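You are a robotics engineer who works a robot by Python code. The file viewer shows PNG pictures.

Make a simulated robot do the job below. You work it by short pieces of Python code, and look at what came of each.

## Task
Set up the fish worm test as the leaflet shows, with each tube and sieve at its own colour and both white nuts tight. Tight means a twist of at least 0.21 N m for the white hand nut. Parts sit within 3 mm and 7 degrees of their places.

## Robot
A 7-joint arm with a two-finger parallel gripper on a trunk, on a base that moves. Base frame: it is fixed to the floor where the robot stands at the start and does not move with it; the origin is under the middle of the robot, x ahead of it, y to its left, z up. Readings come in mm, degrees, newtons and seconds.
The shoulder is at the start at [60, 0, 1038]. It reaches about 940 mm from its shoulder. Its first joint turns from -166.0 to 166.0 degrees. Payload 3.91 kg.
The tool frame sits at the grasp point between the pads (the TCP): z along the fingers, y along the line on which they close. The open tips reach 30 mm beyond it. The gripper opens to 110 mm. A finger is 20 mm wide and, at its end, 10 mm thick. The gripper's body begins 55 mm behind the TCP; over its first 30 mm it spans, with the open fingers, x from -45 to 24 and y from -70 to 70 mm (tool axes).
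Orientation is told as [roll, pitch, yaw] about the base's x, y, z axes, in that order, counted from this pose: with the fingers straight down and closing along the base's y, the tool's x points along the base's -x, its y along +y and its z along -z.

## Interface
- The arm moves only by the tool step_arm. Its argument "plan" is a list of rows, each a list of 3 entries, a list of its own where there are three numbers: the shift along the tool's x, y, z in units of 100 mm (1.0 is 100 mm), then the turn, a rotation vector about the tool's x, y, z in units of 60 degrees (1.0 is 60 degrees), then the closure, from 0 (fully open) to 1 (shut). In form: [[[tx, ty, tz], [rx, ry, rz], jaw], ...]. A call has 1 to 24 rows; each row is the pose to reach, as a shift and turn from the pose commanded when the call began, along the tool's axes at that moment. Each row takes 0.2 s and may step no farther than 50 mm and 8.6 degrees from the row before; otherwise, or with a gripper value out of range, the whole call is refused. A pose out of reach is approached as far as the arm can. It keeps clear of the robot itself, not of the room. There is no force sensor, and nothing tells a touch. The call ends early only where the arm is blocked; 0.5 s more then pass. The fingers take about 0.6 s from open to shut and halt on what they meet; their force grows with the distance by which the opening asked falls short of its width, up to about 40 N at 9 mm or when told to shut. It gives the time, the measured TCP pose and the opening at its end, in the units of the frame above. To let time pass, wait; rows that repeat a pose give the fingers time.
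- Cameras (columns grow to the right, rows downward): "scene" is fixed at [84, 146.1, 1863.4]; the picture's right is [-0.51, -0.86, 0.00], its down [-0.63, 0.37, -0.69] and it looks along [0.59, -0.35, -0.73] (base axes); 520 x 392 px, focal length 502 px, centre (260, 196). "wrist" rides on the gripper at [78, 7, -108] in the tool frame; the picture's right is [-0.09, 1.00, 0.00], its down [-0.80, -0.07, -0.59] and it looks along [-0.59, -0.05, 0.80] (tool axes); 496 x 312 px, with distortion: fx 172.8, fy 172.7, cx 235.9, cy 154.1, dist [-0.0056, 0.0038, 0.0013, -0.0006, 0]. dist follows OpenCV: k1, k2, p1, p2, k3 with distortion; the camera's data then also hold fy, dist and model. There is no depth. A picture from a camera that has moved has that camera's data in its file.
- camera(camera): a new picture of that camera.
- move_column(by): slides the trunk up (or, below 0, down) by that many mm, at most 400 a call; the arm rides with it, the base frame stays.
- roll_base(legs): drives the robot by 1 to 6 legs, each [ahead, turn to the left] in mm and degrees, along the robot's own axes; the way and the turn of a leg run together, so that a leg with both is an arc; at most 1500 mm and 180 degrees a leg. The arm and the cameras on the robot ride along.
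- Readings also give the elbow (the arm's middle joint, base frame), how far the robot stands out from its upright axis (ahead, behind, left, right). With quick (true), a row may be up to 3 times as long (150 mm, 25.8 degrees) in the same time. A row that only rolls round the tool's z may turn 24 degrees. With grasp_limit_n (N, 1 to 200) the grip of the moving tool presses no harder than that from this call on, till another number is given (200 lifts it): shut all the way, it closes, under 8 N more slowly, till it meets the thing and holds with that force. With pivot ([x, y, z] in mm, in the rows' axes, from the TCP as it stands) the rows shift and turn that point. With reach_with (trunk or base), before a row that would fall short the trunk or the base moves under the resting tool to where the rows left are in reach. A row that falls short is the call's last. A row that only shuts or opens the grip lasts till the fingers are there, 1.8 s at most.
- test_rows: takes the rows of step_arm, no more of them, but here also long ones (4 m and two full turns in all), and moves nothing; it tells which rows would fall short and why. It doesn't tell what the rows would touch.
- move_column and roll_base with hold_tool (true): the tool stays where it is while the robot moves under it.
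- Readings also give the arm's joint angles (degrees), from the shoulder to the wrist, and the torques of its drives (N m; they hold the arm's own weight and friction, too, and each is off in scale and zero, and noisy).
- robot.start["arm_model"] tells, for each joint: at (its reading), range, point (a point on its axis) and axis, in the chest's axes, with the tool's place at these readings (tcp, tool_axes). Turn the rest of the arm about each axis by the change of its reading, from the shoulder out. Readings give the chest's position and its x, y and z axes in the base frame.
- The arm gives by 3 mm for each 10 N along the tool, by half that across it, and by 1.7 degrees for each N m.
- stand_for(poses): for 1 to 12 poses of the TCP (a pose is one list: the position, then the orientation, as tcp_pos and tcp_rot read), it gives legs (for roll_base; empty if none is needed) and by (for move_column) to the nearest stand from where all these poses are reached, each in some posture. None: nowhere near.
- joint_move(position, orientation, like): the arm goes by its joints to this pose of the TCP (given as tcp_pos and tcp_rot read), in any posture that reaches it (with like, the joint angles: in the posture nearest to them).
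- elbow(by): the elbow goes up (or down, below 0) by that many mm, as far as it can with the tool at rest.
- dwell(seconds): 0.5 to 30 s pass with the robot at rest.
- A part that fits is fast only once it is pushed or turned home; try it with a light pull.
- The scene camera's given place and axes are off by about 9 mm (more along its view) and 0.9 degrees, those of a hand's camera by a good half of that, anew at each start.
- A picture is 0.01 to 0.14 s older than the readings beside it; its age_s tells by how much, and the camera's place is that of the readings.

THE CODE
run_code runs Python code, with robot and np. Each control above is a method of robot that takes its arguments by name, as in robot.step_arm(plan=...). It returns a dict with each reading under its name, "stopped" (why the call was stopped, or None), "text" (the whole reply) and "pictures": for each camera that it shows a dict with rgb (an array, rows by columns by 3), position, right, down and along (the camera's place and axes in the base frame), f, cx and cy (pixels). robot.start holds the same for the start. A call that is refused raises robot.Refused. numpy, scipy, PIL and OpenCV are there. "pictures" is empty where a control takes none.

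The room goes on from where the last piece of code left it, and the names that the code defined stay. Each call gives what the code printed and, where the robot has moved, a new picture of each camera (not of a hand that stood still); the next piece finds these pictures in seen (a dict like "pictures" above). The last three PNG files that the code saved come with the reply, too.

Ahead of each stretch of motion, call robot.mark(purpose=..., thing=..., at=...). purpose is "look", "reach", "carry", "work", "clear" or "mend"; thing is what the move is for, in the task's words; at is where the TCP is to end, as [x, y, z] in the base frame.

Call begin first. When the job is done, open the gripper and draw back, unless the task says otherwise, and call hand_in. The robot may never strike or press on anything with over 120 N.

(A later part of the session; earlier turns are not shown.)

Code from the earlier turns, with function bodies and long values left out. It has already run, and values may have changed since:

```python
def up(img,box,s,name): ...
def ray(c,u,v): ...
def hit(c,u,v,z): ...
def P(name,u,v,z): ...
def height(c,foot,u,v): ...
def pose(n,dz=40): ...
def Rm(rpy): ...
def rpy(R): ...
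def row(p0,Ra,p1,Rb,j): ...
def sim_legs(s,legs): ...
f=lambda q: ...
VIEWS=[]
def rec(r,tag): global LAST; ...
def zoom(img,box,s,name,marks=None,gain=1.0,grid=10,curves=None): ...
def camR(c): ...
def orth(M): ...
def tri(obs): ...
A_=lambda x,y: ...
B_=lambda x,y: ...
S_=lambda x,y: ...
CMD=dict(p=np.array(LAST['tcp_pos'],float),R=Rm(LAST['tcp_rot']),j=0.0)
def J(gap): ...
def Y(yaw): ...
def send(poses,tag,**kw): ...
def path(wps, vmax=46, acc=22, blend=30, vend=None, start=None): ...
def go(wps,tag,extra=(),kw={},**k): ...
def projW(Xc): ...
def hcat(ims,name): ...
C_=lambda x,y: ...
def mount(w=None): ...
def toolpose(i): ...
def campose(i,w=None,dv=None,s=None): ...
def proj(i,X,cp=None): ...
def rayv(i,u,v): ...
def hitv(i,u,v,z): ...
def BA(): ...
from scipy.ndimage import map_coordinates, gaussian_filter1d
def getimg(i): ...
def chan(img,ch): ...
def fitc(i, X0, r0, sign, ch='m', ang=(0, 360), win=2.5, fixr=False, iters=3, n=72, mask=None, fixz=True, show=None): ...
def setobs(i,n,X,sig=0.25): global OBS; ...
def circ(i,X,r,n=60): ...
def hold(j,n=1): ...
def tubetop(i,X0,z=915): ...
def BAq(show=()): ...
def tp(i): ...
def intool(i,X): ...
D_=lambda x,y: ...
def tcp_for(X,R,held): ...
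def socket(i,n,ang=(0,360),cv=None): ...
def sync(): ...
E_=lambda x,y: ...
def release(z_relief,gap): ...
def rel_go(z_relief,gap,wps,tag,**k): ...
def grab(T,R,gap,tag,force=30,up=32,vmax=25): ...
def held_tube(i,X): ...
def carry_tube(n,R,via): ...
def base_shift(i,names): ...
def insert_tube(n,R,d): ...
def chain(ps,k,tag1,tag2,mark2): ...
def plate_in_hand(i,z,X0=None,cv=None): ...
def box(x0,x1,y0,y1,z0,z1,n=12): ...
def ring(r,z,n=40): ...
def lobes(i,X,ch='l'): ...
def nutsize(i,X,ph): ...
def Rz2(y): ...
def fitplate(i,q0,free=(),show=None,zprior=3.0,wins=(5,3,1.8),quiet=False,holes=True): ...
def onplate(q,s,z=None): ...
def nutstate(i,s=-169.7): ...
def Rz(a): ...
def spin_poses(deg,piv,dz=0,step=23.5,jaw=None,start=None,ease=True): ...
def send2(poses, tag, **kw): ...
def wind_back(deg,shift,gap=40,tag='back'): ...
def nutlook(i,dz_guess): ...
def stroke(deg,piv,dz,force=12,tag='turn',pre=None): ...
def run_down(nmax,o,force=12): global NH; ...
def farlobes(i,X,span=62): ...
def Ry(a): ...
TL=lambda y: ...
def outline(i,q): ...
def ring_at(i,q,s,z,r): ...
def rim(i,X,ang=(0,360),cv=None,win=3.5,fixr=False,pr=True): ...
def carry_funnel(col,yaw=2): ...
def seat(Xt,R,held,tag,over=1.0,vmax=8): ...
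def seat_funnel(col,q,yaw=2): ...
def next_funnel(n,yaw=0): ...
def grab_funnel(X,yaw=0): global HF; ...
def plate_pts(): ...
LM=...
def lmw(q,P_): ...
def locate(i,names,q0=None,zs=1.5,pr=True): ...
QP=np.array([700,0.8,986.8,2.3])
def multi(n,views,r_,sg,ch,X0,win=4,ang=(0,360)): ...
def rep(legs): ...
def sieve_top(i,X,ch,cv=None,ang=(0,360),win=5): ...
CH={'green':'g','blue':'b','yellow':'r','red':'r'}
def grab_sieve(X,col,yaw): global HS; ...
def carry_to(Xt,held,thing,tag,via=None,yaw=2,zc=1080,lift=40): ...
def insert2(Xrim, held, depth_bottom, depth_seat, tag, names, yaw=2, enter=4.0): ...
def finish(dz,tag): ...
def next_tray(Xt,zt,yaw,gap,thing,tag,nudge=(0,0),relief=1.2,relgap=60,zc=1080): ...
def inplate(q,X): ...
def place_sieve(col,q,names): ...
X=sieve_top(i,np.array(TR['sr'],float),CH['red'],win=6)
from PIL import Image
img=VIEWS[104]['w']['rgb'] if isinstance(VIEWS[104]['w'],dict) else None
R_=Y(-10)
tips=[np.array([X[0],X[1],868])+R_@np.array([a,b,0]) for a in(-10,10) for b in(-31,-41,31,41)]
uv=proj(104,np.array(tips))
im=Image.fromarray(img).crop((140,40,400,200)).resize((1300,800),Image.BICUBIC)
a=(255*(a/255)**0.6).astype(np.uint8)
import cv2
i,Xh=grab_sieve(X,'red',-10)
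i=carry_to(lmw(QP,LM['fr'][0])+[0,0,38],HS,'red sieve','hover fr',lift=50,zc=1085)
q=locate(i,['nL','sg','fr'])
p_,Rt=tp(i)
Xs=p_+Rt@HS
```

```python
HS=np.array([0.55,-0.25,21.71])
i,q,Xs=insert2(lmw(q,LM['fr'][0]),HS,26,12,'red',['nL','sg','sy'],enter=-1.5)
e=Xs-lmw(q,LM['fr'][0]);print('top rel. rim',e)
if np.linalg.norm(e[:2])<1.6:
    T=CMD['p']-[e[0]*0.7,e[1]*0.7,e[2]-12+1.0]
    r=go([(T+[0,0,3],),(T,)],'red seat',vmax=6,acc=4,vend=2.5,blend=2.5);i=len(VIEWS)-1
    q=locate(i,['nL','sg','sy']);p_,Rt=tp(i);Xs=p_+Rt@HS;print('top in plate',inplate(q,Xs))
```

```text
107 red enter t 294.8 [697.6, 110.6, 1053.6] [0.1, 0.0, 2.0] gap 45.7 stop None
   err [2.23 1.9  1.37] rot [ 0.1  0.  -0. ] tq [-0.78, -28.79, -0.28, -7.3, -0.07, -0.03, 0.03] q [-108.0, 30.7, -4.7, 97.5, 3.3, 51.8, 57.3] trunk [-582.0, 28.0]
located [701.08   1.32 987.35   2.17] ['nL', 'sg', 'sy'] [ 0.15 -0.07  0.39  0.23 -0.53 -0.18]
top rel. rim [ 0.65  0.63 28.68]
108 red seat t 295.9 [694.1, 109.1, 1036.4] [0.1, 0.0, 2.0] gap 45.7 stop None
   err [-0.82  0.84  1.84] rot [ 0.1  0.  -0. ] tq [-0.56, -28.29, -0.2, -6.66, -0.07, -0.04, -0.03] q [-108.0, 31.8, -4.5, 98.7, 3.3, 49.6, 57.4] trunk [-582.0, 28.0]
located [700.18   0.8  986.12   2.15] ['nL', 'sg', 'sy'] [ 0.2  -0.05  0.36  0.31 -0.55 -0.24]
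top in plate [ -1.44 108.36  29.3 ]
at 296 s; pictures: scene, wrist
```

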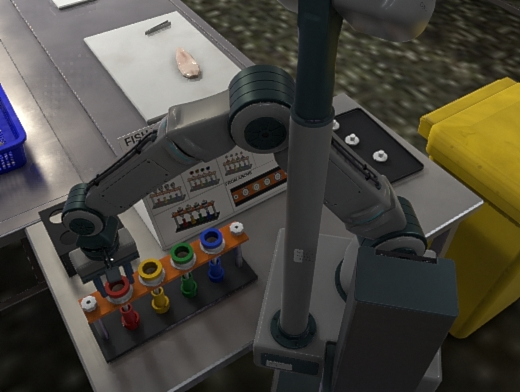

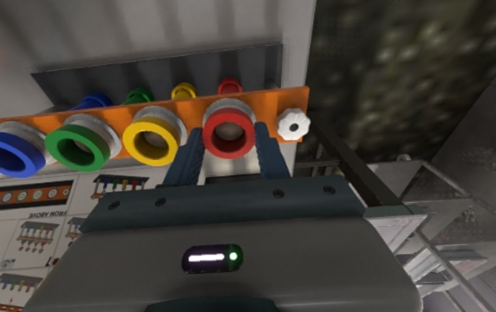

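```python
LD={'l4':(822.7,-711.8),'l2':(922.5,-687),'l3':(928.5,-620.3),'l1':(1009,-679.5)}
ims=[]
for n,xy in LD.items():
    for i in (99,100,104,105):
        uv=proj(i,np.array([xy[0],xy[1],863.5]))[0]
        if not(30<uv[0]<470 and 22<uv[1]<160): continue
        cv=[]
        a=fitc(i,[xy[0],xy[1],863.5],20.8,-1,ch='m',win=5,iters=4,show=cv)
        b=fitc(i,[a[0][0],a[0][1],877],8,-1,ch='m',win=2.5,iters=3,show=cv)
        print(n,i,a,b)
        u,v=int(uv[0]),int(uv[1])
        ims.append(zoom(VIEWS[i]['w']['rgb'],(max(u-38,0),max(v-38,0),max(u-38,0)+76,max(v-38,0)+76),4,None,curves=cv,grid=0))
W=Image.new('RGB',(304*4,304*((len(ims)+3)//4)))
for k,im in enumerate(ims): W.paste(im,(304*(k%4),304*(k//4)))
W.save('z.png')
```

```text
l4 104 (array([ 822.75, -711.78,  863.5 ]), 20.01, 57, 0.06) (array([ 823.26, -711.55,  877.  ]), 7.32, 72, 0.12)
l4 105 (array([ 822.56, -713.08,  863.5 ]), 19.9, 50, 0.04) (array([ 823.18, -712.72,  877.  ]), 7.33, 72, 0.06)
l2 99 (array([ 923.22, -687.06,  863.5 ]), 20.11, 59, 0.1) (array([ 923.5 , -688.05,  877.  ]), 7.38, 68, 0.1)
l2 100 (array([ 922.42, -686.36,  863.5 ]), 19.95, 69, 0.12) (array([ 923.06, -687.78,  877.  ]), 7.93, 72, 0.24)
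l2 104 (array([ 922.61, -687.13,  863.5 ]), 20.2, 72, 0.19) (array([ 925.32, -686.38,  877.  ]), 7.74, 72, 0.19)
l2 105 (array([ 922.31, -688.21,  863.5 ]), 19.88, 72, 0.1) (array([ 924.47, -687.25,  877.  ]), 7.26, 72, 0.07)
l3 100 (array([ 928.67, -619.9 ,  863.5 ]), 19.98, 55, 0.05) (array([ 929.03, -620.12,  877.  ]), 7.46, 72, 0.08)
l3 104 (array([ 929.08, -620.64,  863.5 ]), 20.11, 72, 0.2) (array([ 931.01, -618.91,  877.  ]), 7.5, 72, 0.09)
l3 105 (array([ 928.64, -622.01,  863.5 ]), 19.84, 65, 0.15) (array([ 930.61, -620.09,  877.  ]), 7.58, 72, 0.07)
l1 99 (array([1009.28, -679.51,  863.5 ]), 20.12, 72, 0.13) (array([1011.7 , -680.63,  877.  ]), 8.28, 72, 0.23)
l1 100 (array([1008.66, -678.79,  863.5 ]), 19.91, 72, 0.17) (array([1010.46, -680.21,  877.  ]), 7.39, 68, 0.16)
at 296 s; pictures: z.png
```

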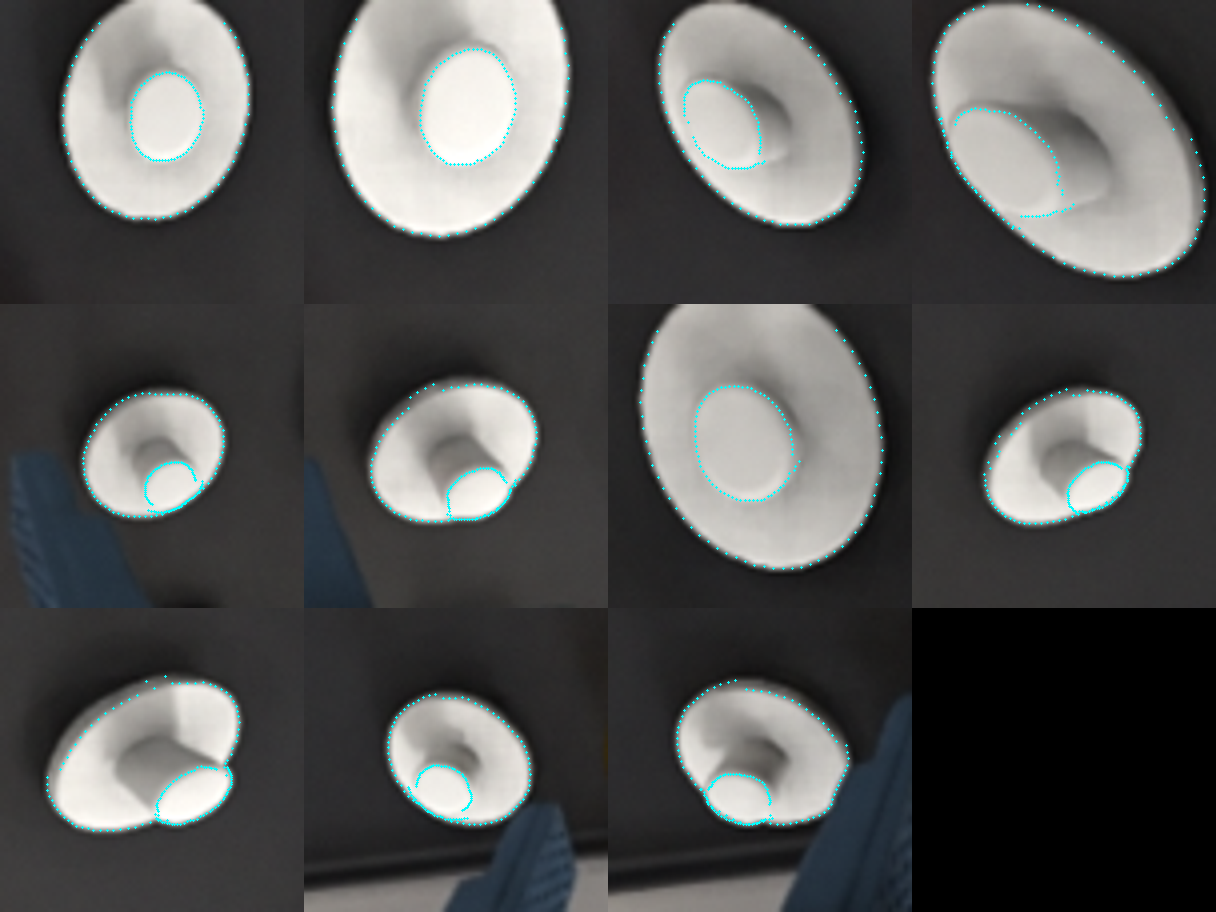

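```python
LD={'l4':(822.7,-711.8),'l2':(922.7,-687),'l3':(928.8,-620.5),'l1':(1009,-679.3)}
def lid_meas(i,xy,zd=863.5,win=5,show=False,ang=(0,360)):
    cv=[]
    a=fitc(i,[xy[0],xy[1],zd],20.0,-1,ch='m',win=win,iters=4,show=cv,fixr=True,ang=ang)
    b=fitc(i,[a[0][0],a[0][1],zd+15],7.3,-1,ch='m',win=2.0,iters=3,show=cv)
    print(a,b)
    if show:
        u,v=proj(i,a[0])[0].astype(int)
        zoom(VIEWS[i]['w']['rgb'],(u-50,v-45,u+50,v+45),8,'z.png',curves=cv,grid=0)
    return a[0],b[0]
i=next_tray(LD['l3'],930,-5,34,'lid','hover l3',nudge=(1.0,-0.2),relief=-0.5,relgap=57)
A,B=lid_meas(i,LD['l3'],show=True)
```

```text
24
109 hover l3 t 301.3 [930.6, -619.6, 930.8] [0.0, -0.1, -4.6] gap 33.9 stop None
   err [1.8 0.9 0.8] rot [-0.01 -0.1   0.4 ] tq [-0.78, -32.75, -2.29, -5.39, -0.07, -0.05, 0.01] q [-30.0, 47.3, -23.4, 95.2, 25.4, 42.9, -43.5] trunk [-582.0, 28.0]
(array([ 929.38, -621.46,  863.5 ]), 20.0, 72, 0.1) (array([ 929.75, -621.2 ,  878.5 ]), 6.73, 49, 0.08)
at 301 s; pictures: scene, wrist, z.png
```

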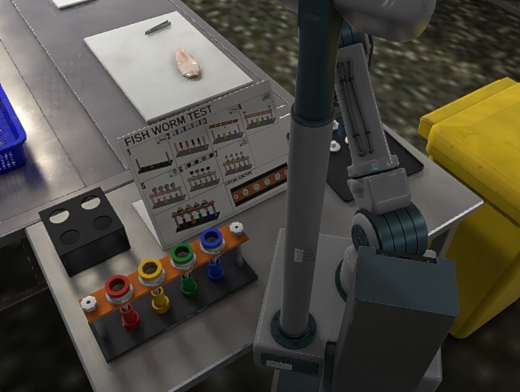

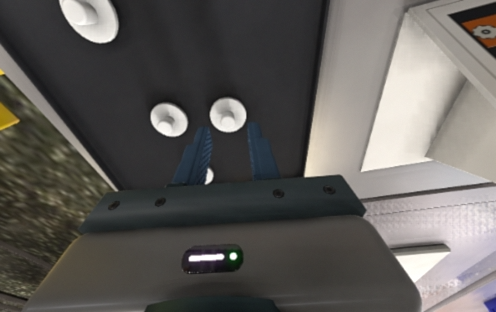

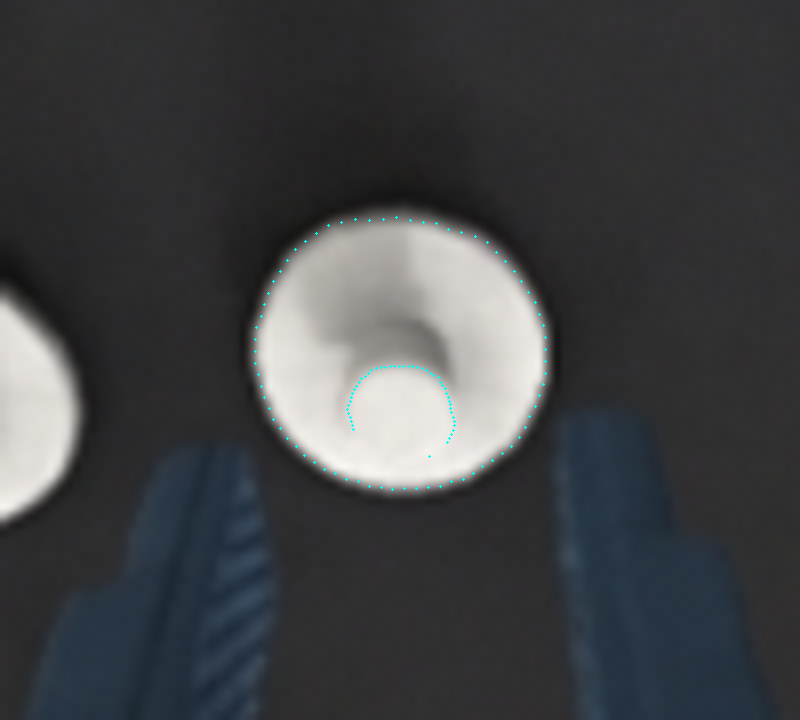

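```python
r=grab([A[0],A[1],897],Y(-5),34,'grasp lid',force=20,up=18,vmax=14)
i=len(VIEWS)-1
A2,B2=lid_meas(i,A,win=3,show=True,ang=(115,235))
print(intool(i,A2),intool(i,B2))
```

```text
110 grasp lid t 304.0 [930.6, -621.2, 896.8] [0.2, 0.2, -5.0] gap 14.3 stop None
   err [ 1.22  0.26 -0.2 ] rot [ 0.22  0.18 -0.  ] tq [-1.13, -32.91, -2.36, -5.14, -0.07, -0.04, 0.06] q [-28.6, 51.0, -21.6, 94.4, 26.4, 40.0, -43.8] trunk [-582.0, 28.0]
(array([ 927.35, -620.31,  863.5 ]), 20.0, 24, 0.14) (array([ 930.07, -620.44,  878.5 ]), 7.52, 67, 0.1)
[ 2.95 -0.27 33.8 ] [ 0.29 -0.11 18.79]
at 304 s; pictures: scene, wrist, z.png
```

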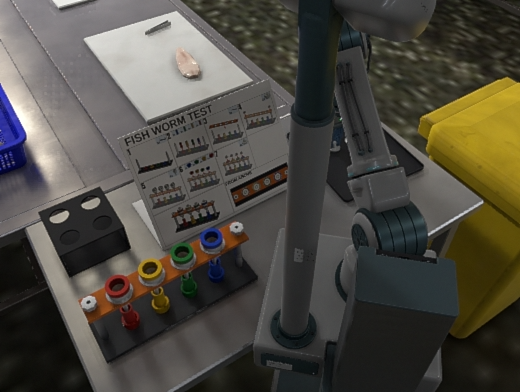

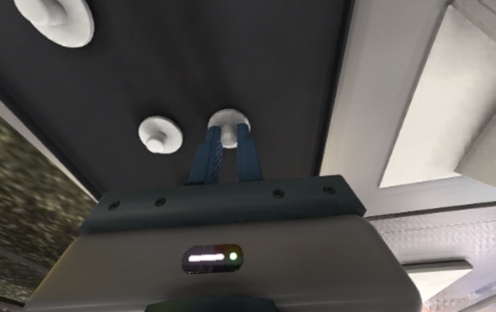

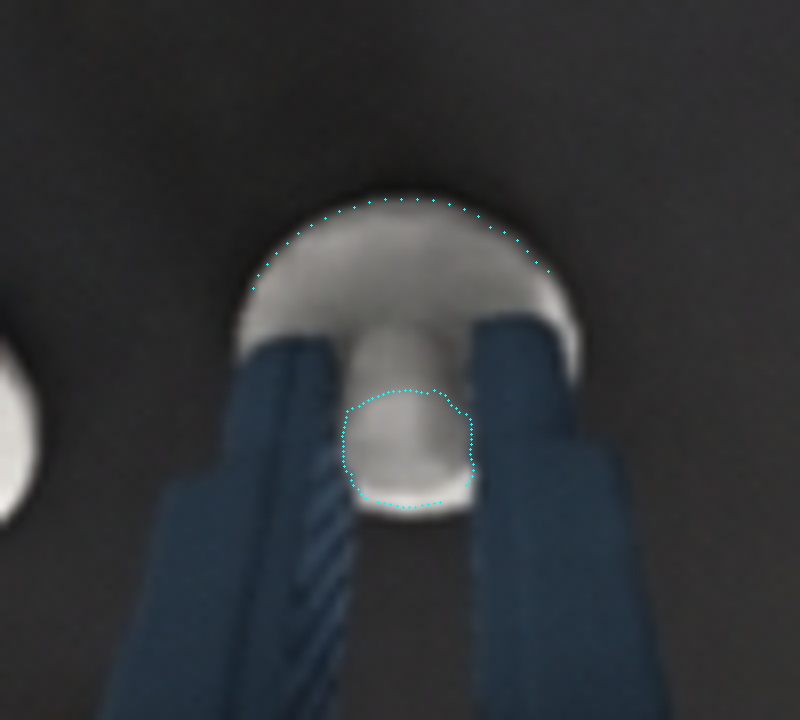

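```python
def lid_hand(i,X0,zd=863.5):
    p_,Rt=tp(i);yaw=np.degrees(np.arctan2(-Rt[1,0],-Rt[0,0]))
    I=chan(getimg(i),'m');c=np.array([X0[0],X0[1],zd]);out=[]
    for a0,z in((180,zd-3),(0,zd)):
        rs=[]
        for da in np.linspace(-10,10,7):
            a=np.radians(a0+yaw+da);e=np.array([np.cos(a),np.sin(a),0]);ts=np.linspace(15,25,101)
            uv=proj(i,np.array([c[0],c[1],z])+np.outer(ts,e));v=map_coordinates(I,[uv[:,1]-.5,uv[:,0]-.5],order=1)
            g=-np.gradient(gaussian_filter1d(v,4,mode='nearest'));m=np.argmax(g);rs.append(ts[m])
        out.append(np.median(rs))
    u=np.array([np.cos(np.radians(yaw)),np.sin(np.radians(yaw)),0])
    Xc=c+u*(out[1]-out[0])/2;print('near,far',out,'in tool',intool(i,Xc));return Xc
Xc=lid_hand(110,[929.4,-620.4]);Xc=lid_hand(109,A)
```

```text
near,far [np.float64(21.0), np.float64(19.2)] in tool [ 1.8  -0.17 33.79]
near,far [np.float64(18.9), np.float64(19.9)] in tool [ 0.75 -2.06 67.55]
at 304 s; pictures: none, as the robot has not moved
```

```python
HL=np.array([1.5,-0.15,33.6])
SV={'red':[-0.5,108.2,28.2],'yellow':[-0.6,36.0,28.2],'green':[0.06,-36.3,28.2],'blue':[0,-108.5,28.2]}
i=carry_to(lmw(QP,SV['red'])+[0,0,30],HL,'lid','hover lid red',lift=50,zc=1090,via=[([835,-530,1020],)])
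def sv_meas(i,X,ch,ang=(0,360),cv=None,win=3):
    a=fitc(i,X,15.6,+1,ch=ch,win=win,iters=4,show=cv,ang=ang,fixr=True);b=fitc(i,X,24.2,-1,ch=ch,win=win,iters=4,show=cv,ang=ang,fixr=True);print(a,b);return a[0],b[0]
q=locate(i,['nL','sg','sy'])
cv=[]
for c in ['yellow','green','blue']:
    a,b=sv_meas(i,lmw(q,SV[c]),CH[c],cv=cv);print(c,inplate(q,a),inplate(q,b))
a,b=sv_meas(i,lmw(q,SV['red']),'r',ang=(110,250),cv=cv);print('red',inplate(q,a),inplate(q,b))
p_,Rt=tp(i);print('lid',inplate(q,p_+Rt@HL))
zoom(VIEWS[i]['w']['rgb'],(10,60,320,190),5,'z.png',curves=cv,grid=0)
```

```text
22 every row is in reach
111 hover lid red t 308.7 [698.0, 109.3, 1075.8] [-0.1, -0.3, 1.7] gap 14.3 stop None
   err [ 1.35  0.2  -2.8 ] rot [-0.09 -0.3  -0.3 ] tq [-1.08, -28.46, -0.12, -7.1, 0.0, -0.07, 0.09] q [-109.5, 28.8, -6.4, 96.4, 3.4, 54.9, 57.4] trunk [-582.0, 28.0]
located [700.53   1.01 986.18   2.14] ['nL', 'sg', 'sy'] [ 0.15 -0.15  0.27  0.36 -0.41 -0.19]
(array([ 698.88,   37.33, 1014.38]), 15.6, 72, 0.17) (array([ 698.82,   36.99, 1014.38]), 24.2, 72, 0.08)
yellow [-0.29 36.36 28.2 ] [-0.36 36.02 28.2 ]
(array([ 701.48,  -35.3 , 1014.38]), 15.6, 72, 0.15) (array([ 701.71,  -36.16, 1014.38]), 24.2, 62, 0.29)
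green [ -0.41 -36.32  28.2 ] [ -0.21 -37.19  28.2 ]
(array([ 704.34, -106.08, 1014.38]), 15.6, 72, 0.18) (array([ 704.13, -107.3 , 1014.38]), 24.2, 68, 0.23)
blue [  -0.2  -107.15   28.2 ] [  -0.45 -108.36   28.2 ]
(array([ 695.82,  108.67, 1014.38]), 15.6, 28, 0.21) (array([ 694.49,  107.45, 1014.38]), 24.2, 28, 0.25)
red [ -0.67 107.76  28.2 ] [ -2.06 106.59  28.2 ]
lid [ -0.18 108.07  56.5 ]
at 309 s; pictures: scene, wrist, z.png
```

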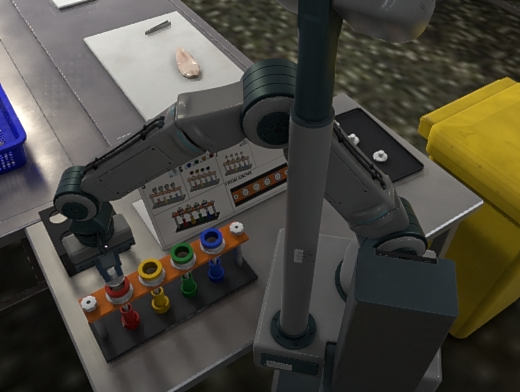

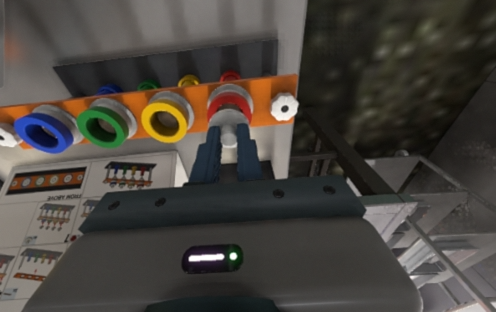

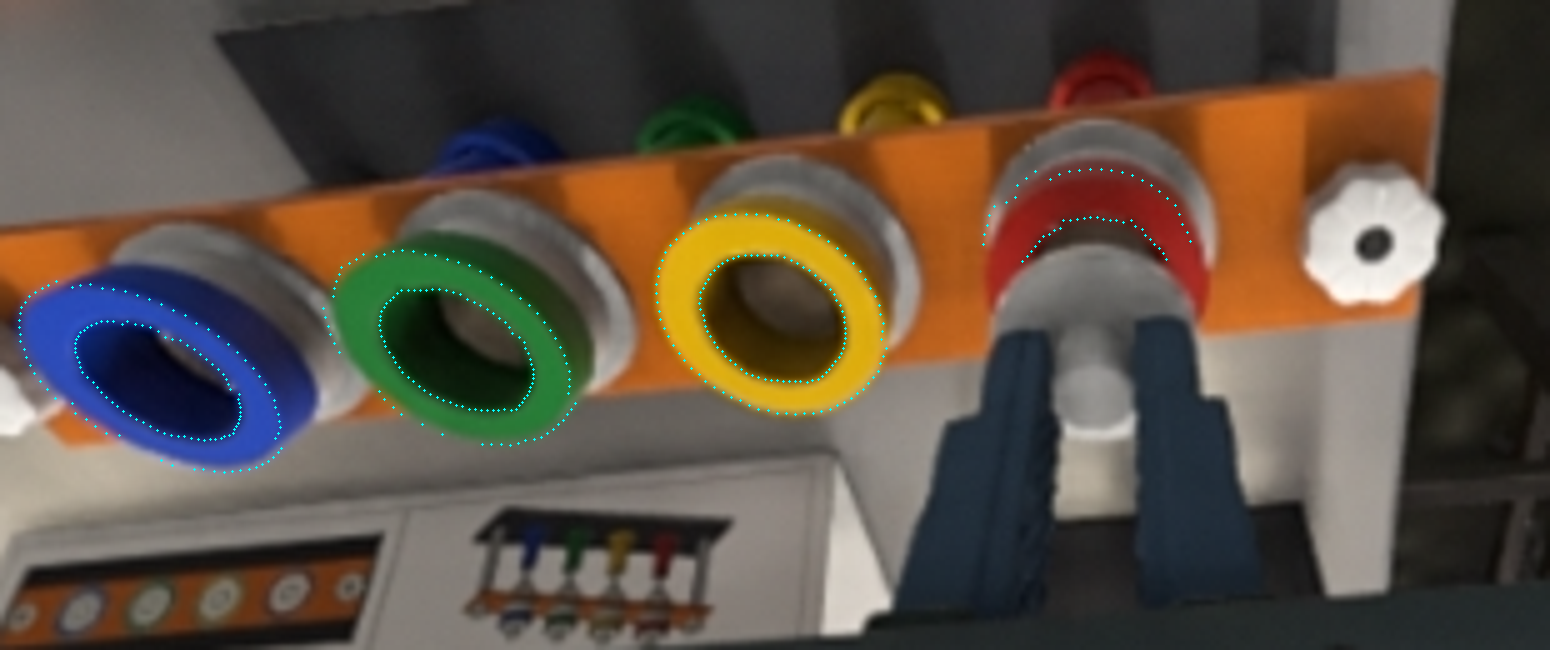

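```python
SV={'red':[-0.6,107.9,28.2],'yellow':[-0.35,36.1,28.2],'green':[-0.2,-36.4,28.2],'blue':[-0.3,-108.0,28.2]}
LM['sy']=(SV['yellow'],24.2,-1,'r');LM['sg']=([-0.3,-36.3,28.2],15.6,1,'g');LM['sb']=([-0.2,-107.6,28.2],15.6,1,'b')
def lid_near(col,q,names):
    R=Y(2);sync();T=tcp_for(lmw(q,SV[col])+[0,0,13.5],R,HL)
    go([(T+[0,0,3],R),(T,R)],col+' lid near',vmax=6,acc=4,vend=2.5,blend=2.5)
    i=len(VIEWS)-1;q=locate(i,names);p_,Rt=tp(i);e=p_+Rt@HL-lmw(q,SV[col]);print('disc top rel. sieve top',e);return e
def lid_seat(col,e,names,over=1.5):
    T=CMD['p']-[e[0]*0.7,e[1]*0.7,e[2]-3+over]
    r=go([(T+[0,0,e[2]-3+over-2.5],),(T+[0,0,3],),(T,)],col+' lid seat',vmax=4.5,acc=3,vend=2.2,blend=1.5);i=len(VIEWS)-1
    q=locate(i,names);p_,Rt=tp(i);e=p_+Rt@HL-lmw(q,SV[col]);print('disc top rel. sieve top',e)
    zoom(VIEWS[i]['w']['rgb'],(130,80,330,190),6,'z.png',grid=0);return e
NM=['nL','sg','sy']
e=lid_near('red',q,NM)
if np.linalg.norm(e[:2])<1.8: e=lid_seat('red',e,NM)
```

```text
112 red lid near t 309.9 [698.7, 107.8, 1061.3] [0.1, 0.1, 2.2] gap 14.3 stop None
   err [ 1.31 -1.21 -0.18] rot [0.1 0.1 0.2] tq [-0.46, -28.58, -0.3, -7.07, -0.15, -0.07, 0.04] q [-108.8, 29.8, -5.8, 97.3, 3.9, 52.9, 56.4] trunk [-582.0, 28.0]
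located [701.33   0.05 986.43   2.39] ['nL', 'sg', 'sy'] [ 0.01  0.12 -0.06 -0.16  0.05  0.05]
disc top rel. sieve top [-0.09  0.1  13.72]
113 red lid seat t 310.8 [696.8, 107.7, 1052.1] [0.3, 0.1, 2.4] gap 14.3 stop None
   err [-0.65 -1.24  2.85] rot [0.3  0.11 0.4 ] tq [-1.04, -22.4, -0.11, -4.25, -0.08, 0.1, 0.06] q [-108.8, 30.6, -5.7, 97.8, 3.9, 51.6, 56.5] trunk [-582.0, 28.0]
located [701.25   0.55 986.07   2.22] ['nL', 'sg', 'sy'] [ 0.   -0.15 -0.04  0.12  0.03  0.05]
disc top rel. sieve top [-1.11  0.65  4.82]
at 311 s; pictures: scene, wrist, z.png
```

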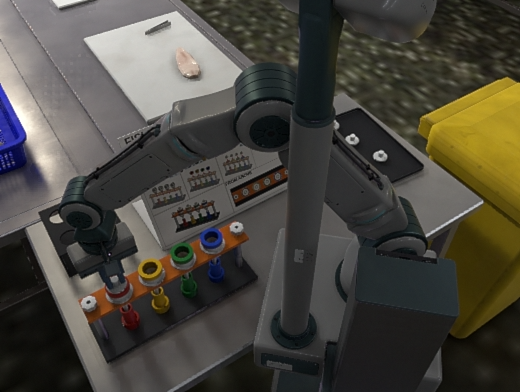

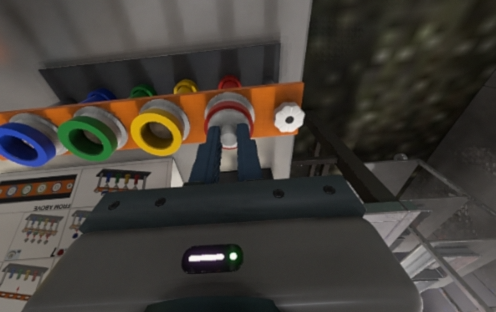

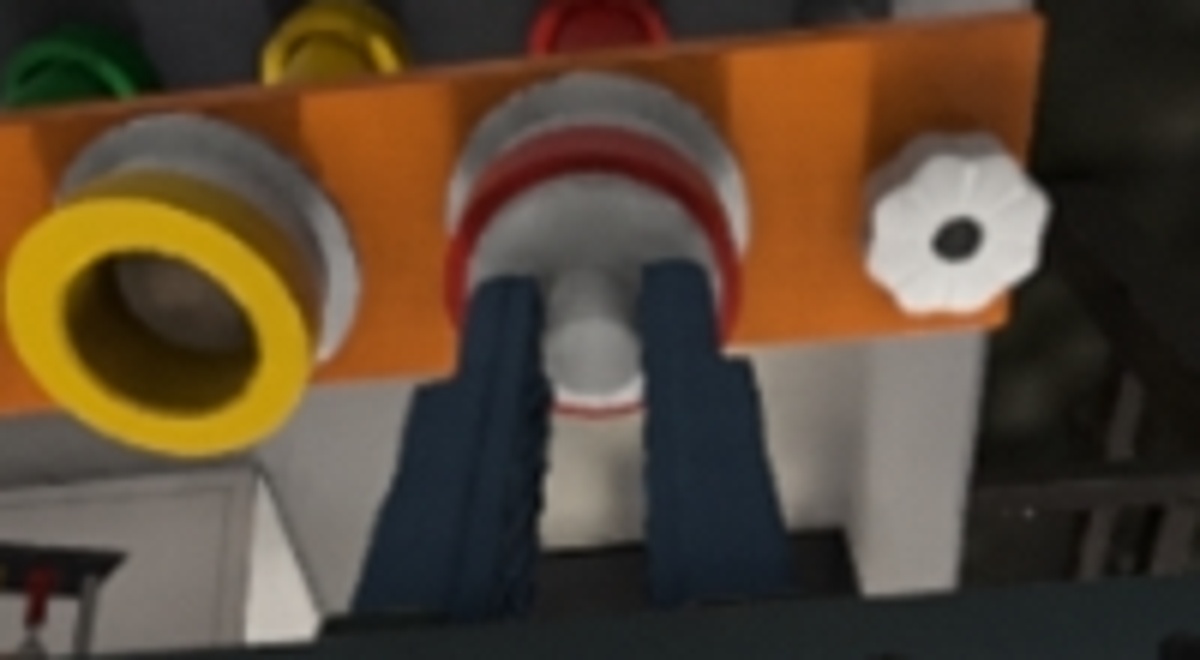

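```python
i=next_tray(LD['l2'],930,-8,34,'lid','hover l2',relief=1.8,relgap=32,zc=1090)
A,B=lid_meas(i,LD['l2'])
if np.linalg.norm(A[:2]-LD['l2'])<5:
    r=grab([A[0],A[1],897],Y(-8),34,'grasp lid',force=20,up=18,vmax=14)
    i=len(VIEWS)-1
    A2,B2=lid_meas(i,A,win=3,show=True,ang=(115,235));print(intool(i,A2),intool(i,B2))
    Xc=lid_hand(i,[A[0],A2[1]])
```

```text
24
114 hover l2 t 316.3 [924.5, -688.7, 930.4] [0.1, 0.3, -7.9] gap 34.4 stop None
   err [ 1.8 -1.7  0.4] rot [0.14 0.28 0.1 ] tq [-0.57, -32.9, -2.8, -6.07, -0.15, 0.06, 0.08] q [-23.7, 51.5, -25.1, 86.9, 26.5, 48.0, -46.0] trunk [-582.0, 28.0]
(array([ 924.02, -687.55,  863.5 ]), 20.0, 72, 0.15) (array([ 924.57, -687.4 ,  878.5 ]), 6.96, 58, 0.12)
115 grasp lid t 318.6 [924.5, -686.6, 895.1] [0.1, 0.0, -7.9] gap 14.4 stop None
   err [ 0.48  0.95 -1.9 ] rot [ 0.1  -0.01  0.1 ] tq [-0.81, -33.92, -2.78, -5.68, -0.06, -0.02, 0.02] q [-23.7, 54.9, -24.7, 87.3, 29.2, 44.3, -47.6] trunk [-582.0, 28.0]
(array([ 921.64, -685.88,  863.5 ]), 20.0, 24, 0.1) (array([ 924.41, -686.13,  878.5 ]), 7.64, 72, 0.16)
[ 3.22 -0.08 31.57] [ 0.45  0.05 16.57]
near,far [np.float64(21.2), np.float64(18.8)] in tool [ 2.06  0.25 31.57]
at 319 s; pictures: scene, wrist, z.png
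```

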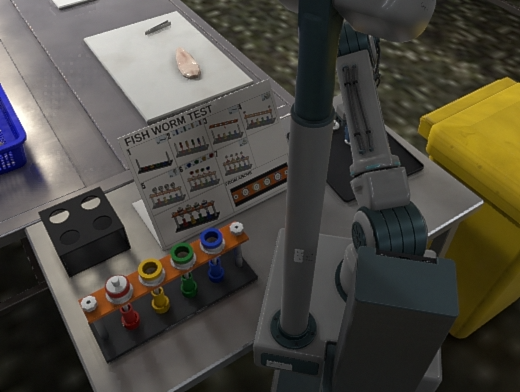

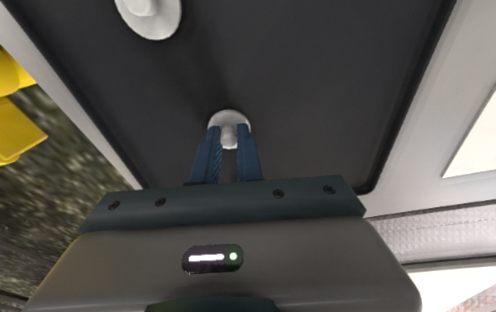

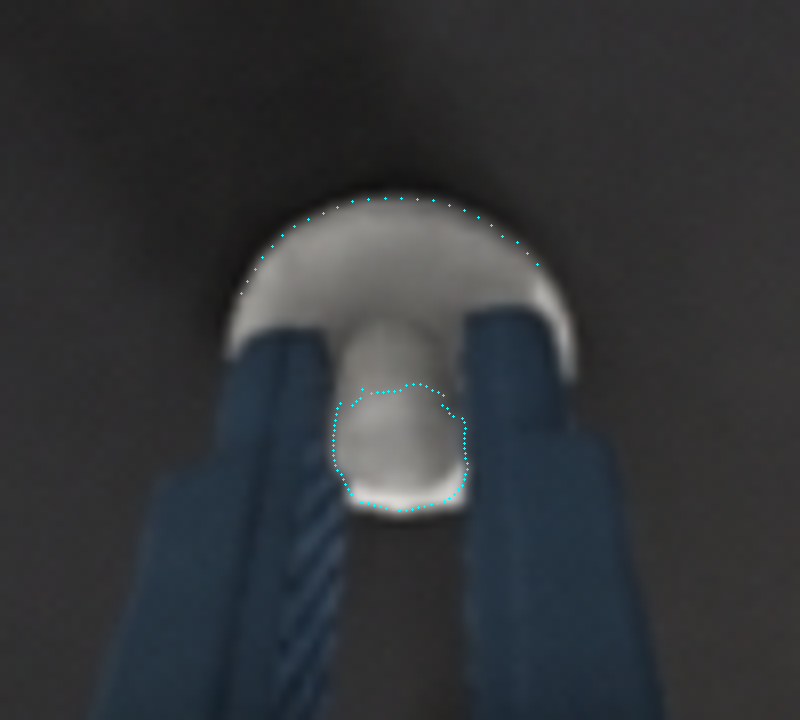

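```python
HL=np.array([1.5,0.05,32.5])
NM=['nL','sg','sb','nR']
i=carry_to(lmw(QP,SV['yellow'])+[0,0,26],HL,'lid','hover lid yellow',lift=50,zc=1085,via=[([835,-560,1020],)])
q=locate(i,NM);p_,Rt=tp(i);e=p_+Rt@HL-lmw(q,SV['yellow']);print('rel',e)
a,b=sv_meas(i,lmw(q,SV['yellow']),'r',ang=(120,240));print(inplate(q,a),inplate(q,b))
def lid_seat(col,e,names,over=1.2):
    d=e[2]-4.3+over;T=CMD['p']-[e[0]*0.7,e[1]*0.7,d]
    r=go([(T+[0,0,d-2.5],),(T+[0,0,3],),(T,)],col+' lid seat',vmax=4.5,acc=3,vend=2.2,blend=1.5);i=len(VIEWS)-1
    q=locate(i,names);p_,Rt=tp(i);e=p_+Rt@HL-lmw(q,SV[col]);print('disc top rel. sieve top',e)
    zoom(VIEWS[i]['w']['rgb'],(130,80,330,190),6,'z.png',grid=0);return e
e=lid_near('yellow',q,NM)
if np.linalg.norm(e[:2])<1.8: e=lid_seat('yellow',e,NM)
```

```text
22 every row is in reach
116 hover lid yellow t 323.4 [700.4, 38.3, 1069.1] [0.0, 0.0, 2.1] gap 14.4 stop None
   err [ 0.7   1.44 -4.4 ] rot [0.  0.  0.1] tq [-0.44, -23.59, -0.24, -6.93, 0.0, 0.02, -0.02] q [-106.4, 22.0, -7.8, 109.1, 3.8, 49.1, 52.0] trunk [-582.0, 28.0]
located [699.85   1.11 986.54   2.26] ['nL', 'sg', 'sb', 'nR'] [ 0.14  0.02 -0.14  0.04 -0.51  0.29  0.55 -0.35]
rel [ 1.35  1.34 22.46]
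(array([ 697.42,   37.6 , 1014.74]), 15.6, 24, 0.11) (array([ 695.08,   35.31, 1014.74]), 24.2, 22, 0.3)
[-0.99 36.55 28.2 ] [-3.42 34.36 28.2 ]
117 yellow lid near t 324.4 [698.8, 34.9, 1061.1] [0.0, 0.0, 2.1] gap 14.4 stop None
   err [-0.78 -2.27  0.36] rot [0.  0.  0.1] tq [-0.78, -23.85, -0.36, -6.72, -0.08, -0.02, 0.05] q [-106.4, 22.3, -7.6, 110.3, 3.9, 47.6, 52.0] trunk [-582.0, 28.0]
located [700.23   0.69 986.88   2.29] ['nL', 'sg', 'sb', 'nR'] [ 0.11  0.01 -0.12  0.07 -0.44  0.34  0.48 -0.45]
disc top rel. sieve top [-1.4  -0.49 13.91]
118 yellow lid seat t 325.5 [697.5, 37.6, 1050.1] [0.0, -0.1, 2.1] gap 14.4 stop None
   err [-3.06  0.08  0.18] rot [ 0.  -0.1  0.1] tq [-0.9, -23.73, -0.21, -6.04, 0.04, 0.03, 0.0] q [-106.3, 23.3, -7.4, 110.7, 4.0, 46.2, 52.1] trunk [-582.0, 28.0]
located [700.29   1.04 985.74   2.25] ['nL', 'sg', 'sb', 'nR'] [ 0.15 -0.04 -0.15  0.24 -0.49  0.29  0.52 -0.49]
disc top rel. sieve top [-1.55  0.47  3.85]
at 325 s; pictures: scene, wrist, z.png
```

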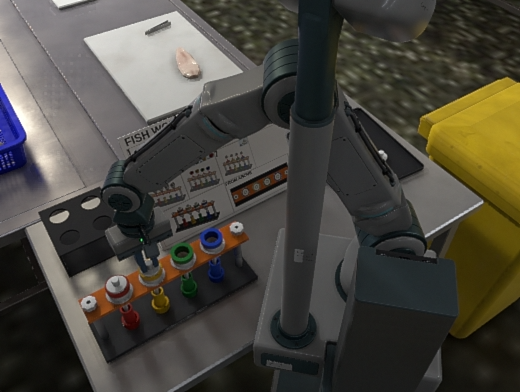

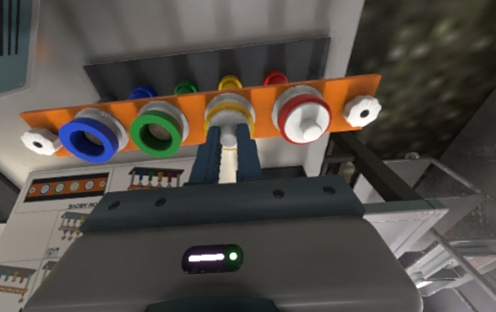

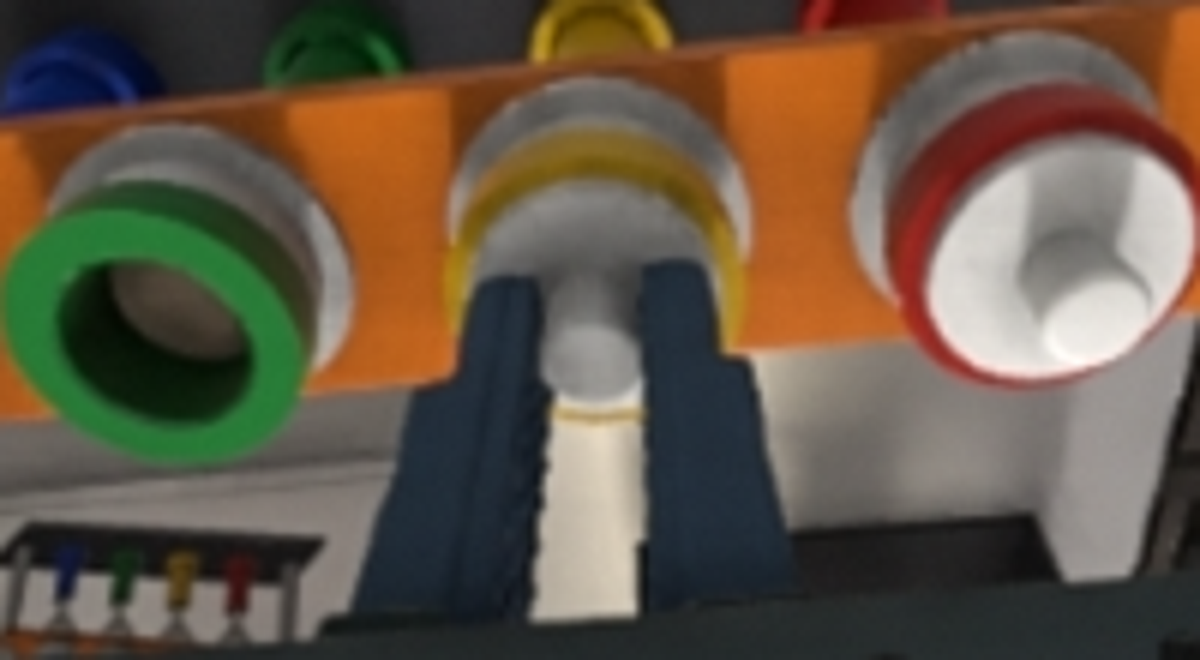

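```python
i=118;q=locate(i,NM)
a=fitc(i,lmw(q,SV['red'])+[0,0,4],20,-1,ch='b',win=3,iters=4);print(a,inplate(q,a[0]))
def fetch_lid(n,yaw,relief,nudge=(0,0)):
    global A,HL
    i=next_tray(LD[n],930,yaw,34,'lid','hover '+n,relief=relief,nudge=nudge,relgap=32,zc=1090)
    A,B=lid_meas(i,LD[n])
    assert np.linalg.norm(A[:2]-LD[n])<5
    r=grab([A[0],A[1],897.3],Y(yaw),34,'grasp lid',force=20,up=18,vmax=14)
    i=len(VIEWS)-1
    A2,B2=lid_meas(i,A,win=3,show=True,ang=(115,235));print(intool(i,A2),intool(i,B2))
    Xc=lid_hand(i,[A[0],A2[1]]);return intool(i,Xc)
h=fetch_lid('l1',-8,0.0)
```

```text
located [700.29   1.04 985.74   2.25] ['nL', 'sg', 'sb', 'nR'] [ 0.15 -0.04 -0.15  0.24 -0.49  0.29  0.52 -0.49]
(array([ 694.55,  109.13, 1017.94]), 19.98, 72, 0.12) [ -1.49 108.23  32.2 ]
23
119 hover l1 t 330.6 [1005.4, -680.7, 933.6] [-0.2, 0.0, -7.8] gap 33.3 stop None
   err [-3.6 -1.4  3.6] rot [-0.2   0.03  0.2 ] tq [-1.26, -37.92, -2.89, -6.25, -0.04, -0.05, 0.04] q [-27.2, 60.0, -28.3, 69.2, 28.9, 57.5, -39.2] trunk [-582.0, 28.0]
(array([1009.95, -679.94,  863.5 ]), 20.0, 72, 0.15) (array([1010.35, -679.55,  878.5 ]), 6.87, 50, 0.08)
120 grasp lid t 332.9 [1010.6, -679.3, 896.1] [0.4, -0.2, -8.4] gap 14.1 stop None
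   err [ 0.65  0.64 -1.2 ] rot [ 0.37 -0.26 -0.4 ] tq [-1.13, -38.01, -2.8, -5.93, -0.07, -0.01, 0.0] q [-26.4, 63.7, -26.7, 67.6, 29.8, 55.1, -38.6] trunk [-582.0, 28.0]
(array([1006.83, -678.28,  863.5 ]), 20.0, 24, 0.18) (array([1008.93, -678.44,  878.5 ]), 7.42, 54, 0.25)
[ 3.92 -0.33 33.36] [ 1.79 -0.1  18.37]
near,far [np.float64(22.0), np.float64(18.3)] in tool [ 2.69  0.13 33.37]
at 333 s; pictures: scene, wrist, z.png
```

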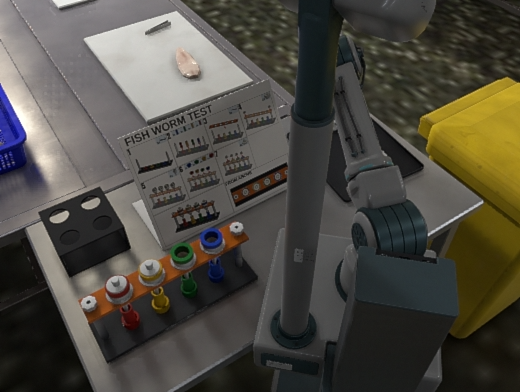

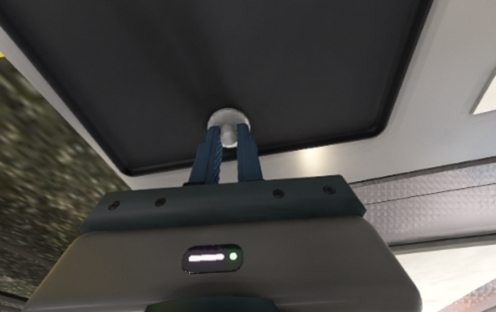

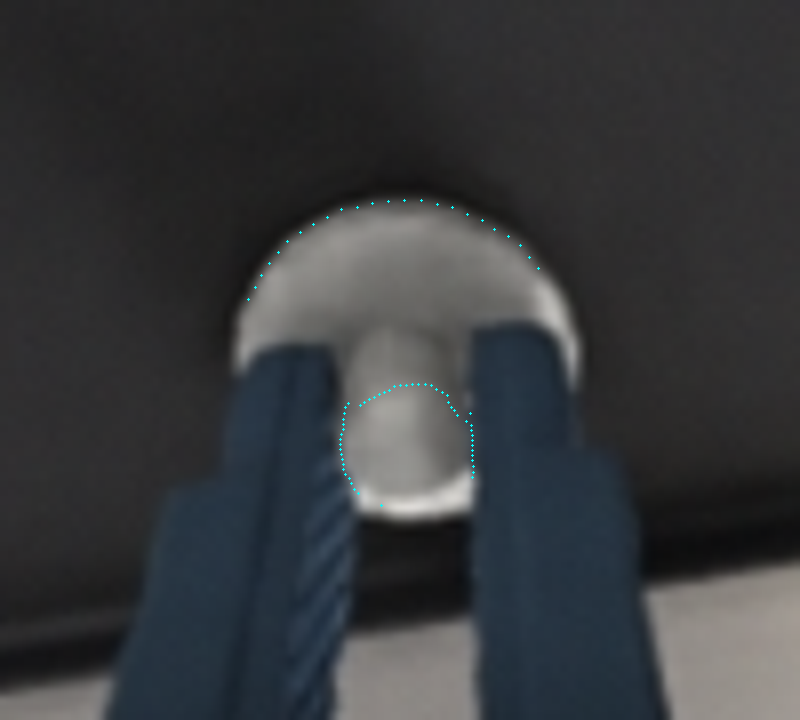

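```python
HL=np.array([2.5,0.0,33.4])
NM=['nL','sb','nR']
SV['green']=[0.2,-36.3,28.2]
i=carry_to(lmw(QP,SV['green'])+[0,0,27],HL,'lid','hover lid green',lift=50,zc=1085,via=[([860,-580,1020],)])
q=locate(i,NM);p_,Rt=tp(i);e=p_+Rt@HL-lmw(q,SV['green']);print('rel',e)
a,b=sv_meas(i,lmw(q,SV['green']),'g',ang=(120,240));print(inplate(q,a),inplate(q,b))
e=lid_near('green',q,NM)
if np.linalg.norm(e[:2])<1.8: e=lid_seat('green',e,NM)
```

```text
21 every row is in reach
121 hover lid green t 337.6 [703.4, -37.1, 1071.6] [-0.3, -0.1, 2.1] gap 14.1 stop None
   err [-0.76 -1.72 -3.8 ] rot [-0.3  -0.11  0.1 ] tq [-0.46, -20.01, -0.51, -6.26, -0.01, -0.06, -0.04] q [-107.0, 14.7, -14.4, 120.3, 4.7, 45.7, 45.1] trunk [-582.0, 28.0]
located [700.75  -0.34 986.97   2.25] ['nL', 'sb', 'nR'] [ 0.07 -0.02 -0.52  0.29  0.47 -0.3 ]
rel [-1.82 -0.12 23.32]
fit failed
(array([ 701.24,  -36.56, 1015.17]), 15.6, 19, 0.26) (array([ 702.38,  -36.6 , 1015.17]), 24.2, 0, 9)
[ -0.94 -36.21  28.2 ] [  0.2 -36.3  28.2]
122 green lid near t 338.5 [703.7, -36.6, 1062.7] [0.1, -0.4, 1.9] gap 14.1 stop None
   err [-1.18 -0.09  0.63] rot [ 0.11 -0.4  -0.1 ] tq [-0.62, -19.21, -0.32, -6.1, -0.04, -0.06, 0.03] q [-106.5, 15.5, -14.1, 121.0, 5.1, 43.7, 44.5] trunk [-582.0, 28.0]
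located [700.04   0.3  986.81   2.18] ['nL', 'sb', 'nR'] [ 0.1  -0.05 -0.7   0.28  0.63 -0.25]
disc top rel. sieve top [ 0.02 -0.12 14.65]
123 green lid seat t 339.5 [703.5, -36.4, 1053.1] [0.1, -0.3, 2.0] gap 14.1 stop None
   err [-1.36  0.03  2.58] rot [ 0.11 -0.3   0.  ] tq [-0.57, -16.55, -0.22, -5.17, -0.06, -0.07, 0.0] q [-106.1, 16.5, -13.8, 121.7, 5.6, 42.1, 44.1] trunk [-582.0, 28.0]
located [700.21   1.57 987.16   2.21] ['nL', 'sb', 'nR'] [ 0.08 -0.03 -0.6   0.28  0.55 -0.28]
disc top rel. sieve top [-0.34 -1.14  4.47]
at 340 s; pictures: scene, wrist, z.png
```

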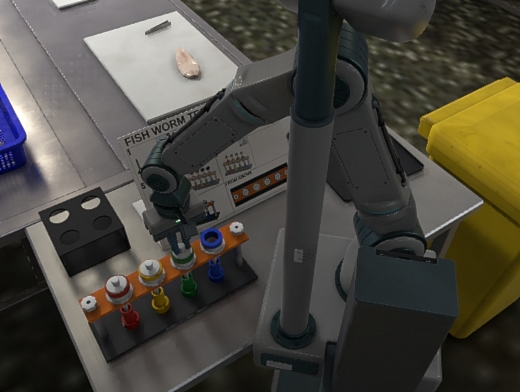

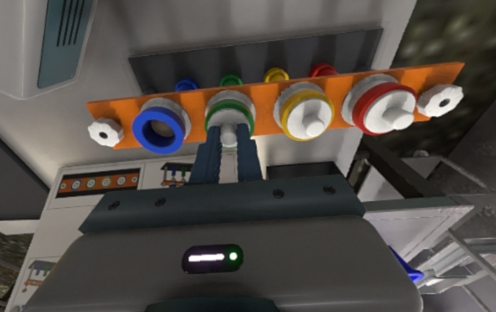

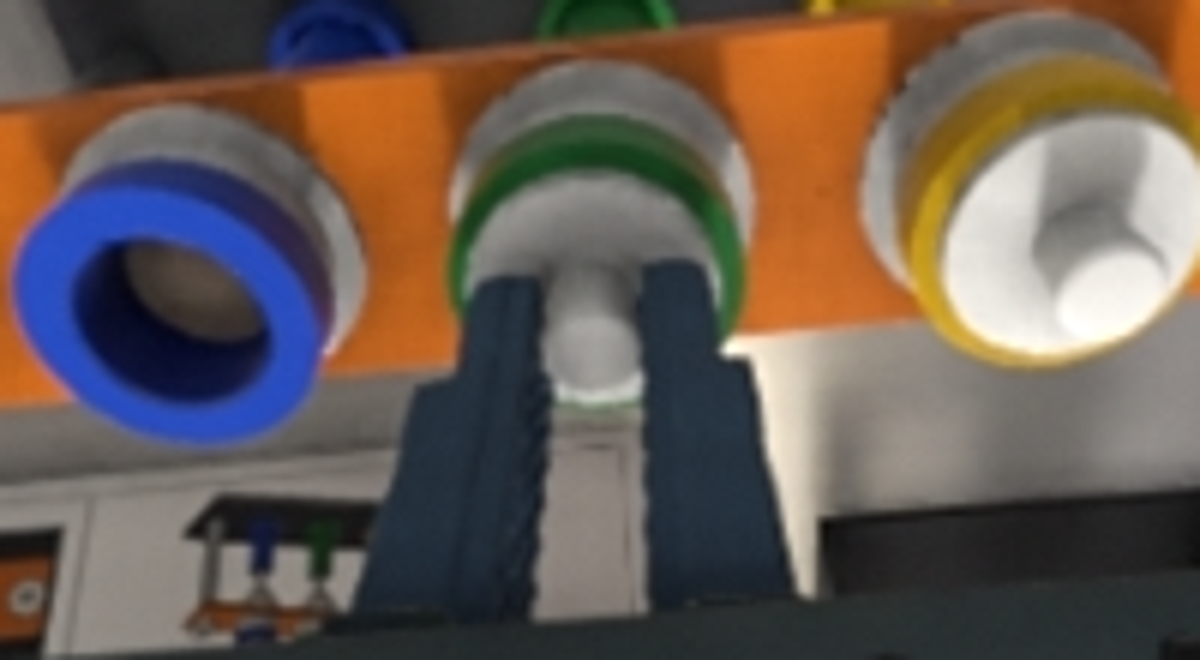

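```python
i=123;q=locate(i,NM)
for c in ['red','yellow']:
    a=fitc(i,lmw(q,SV[c])+[0,0,4],20,-1,ch='b',win=3,iters=4);print(c,a,inplate(q,a[0]))
h=fetch_lid('l4',-10,1.3)
```

```text
located [700.21   1.57 987.16   2.21] ['nL', 'sb', 'nR'] [ 0.08 -0.03 -0.6   0.28  0.55 -0.28]
red (array([ 694.84,  109.79, 1019.36]), 19.98, 65, 0.15) [ -1.19 108.35  32.2 ]
yellow (array([ 696.82,   37.94, 1019.36]), 19.89, 72, 0.12) [-1.98 36.47 32.2 ]
21
124 hover l4 t 344.3 [821.8, -712.2, 928.8] [0.1, -0.3, -9.9] gap 33.2 stop None
   err [-0.9 -0.4 -1.2] rot [ 0.05 -0.31  0.1 ] tq [-1.11, -30.69, -3.03, -5.09, -0.04, -0.05, 0.04] q [-20.6, 45.8, -29.8, 102.5, 33.6, 40.7, -60.6] trunk [-582.0, 28.0]
(array([ 822.24, -712.32,  863.5 ]), 20.0, 72, 0.12) (array([ 822.81, -712.05,  878.5 ]), 6.82, 58, 0.1)
125 grasp lid t 346.5 [822.0, -711.6, 896.9] [0.1, 0.1, -10.0] gap 14.5 stop None
   err [-0.24  0.72 -0.4 ] rot [ 0.12  0.08 -0.  ] tq [-0.39, -29.87, -3.17, -5.21, -0.16, 0.02, 0.03] q [-20.4, 49.6, -29.4, 102.1, 36.8, 38.4, -62.8] trunk [-582.0, 28.0]
(array([ 821.67, -711.21,  863.5 ]), 20.0, 24, 0.1) (array([ 824.7 , -712.25,  878.5 ]), 7.59, 72, 0.17)
[ 0.39  0.1  33.59] [-2.72 -0.39 18.58]
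near,far [np.float64(19.3), np.float64(20.7)] in tool [-0.87  0.2  33.59]
at 347 s; pictures: scene, wrist, z.png
```

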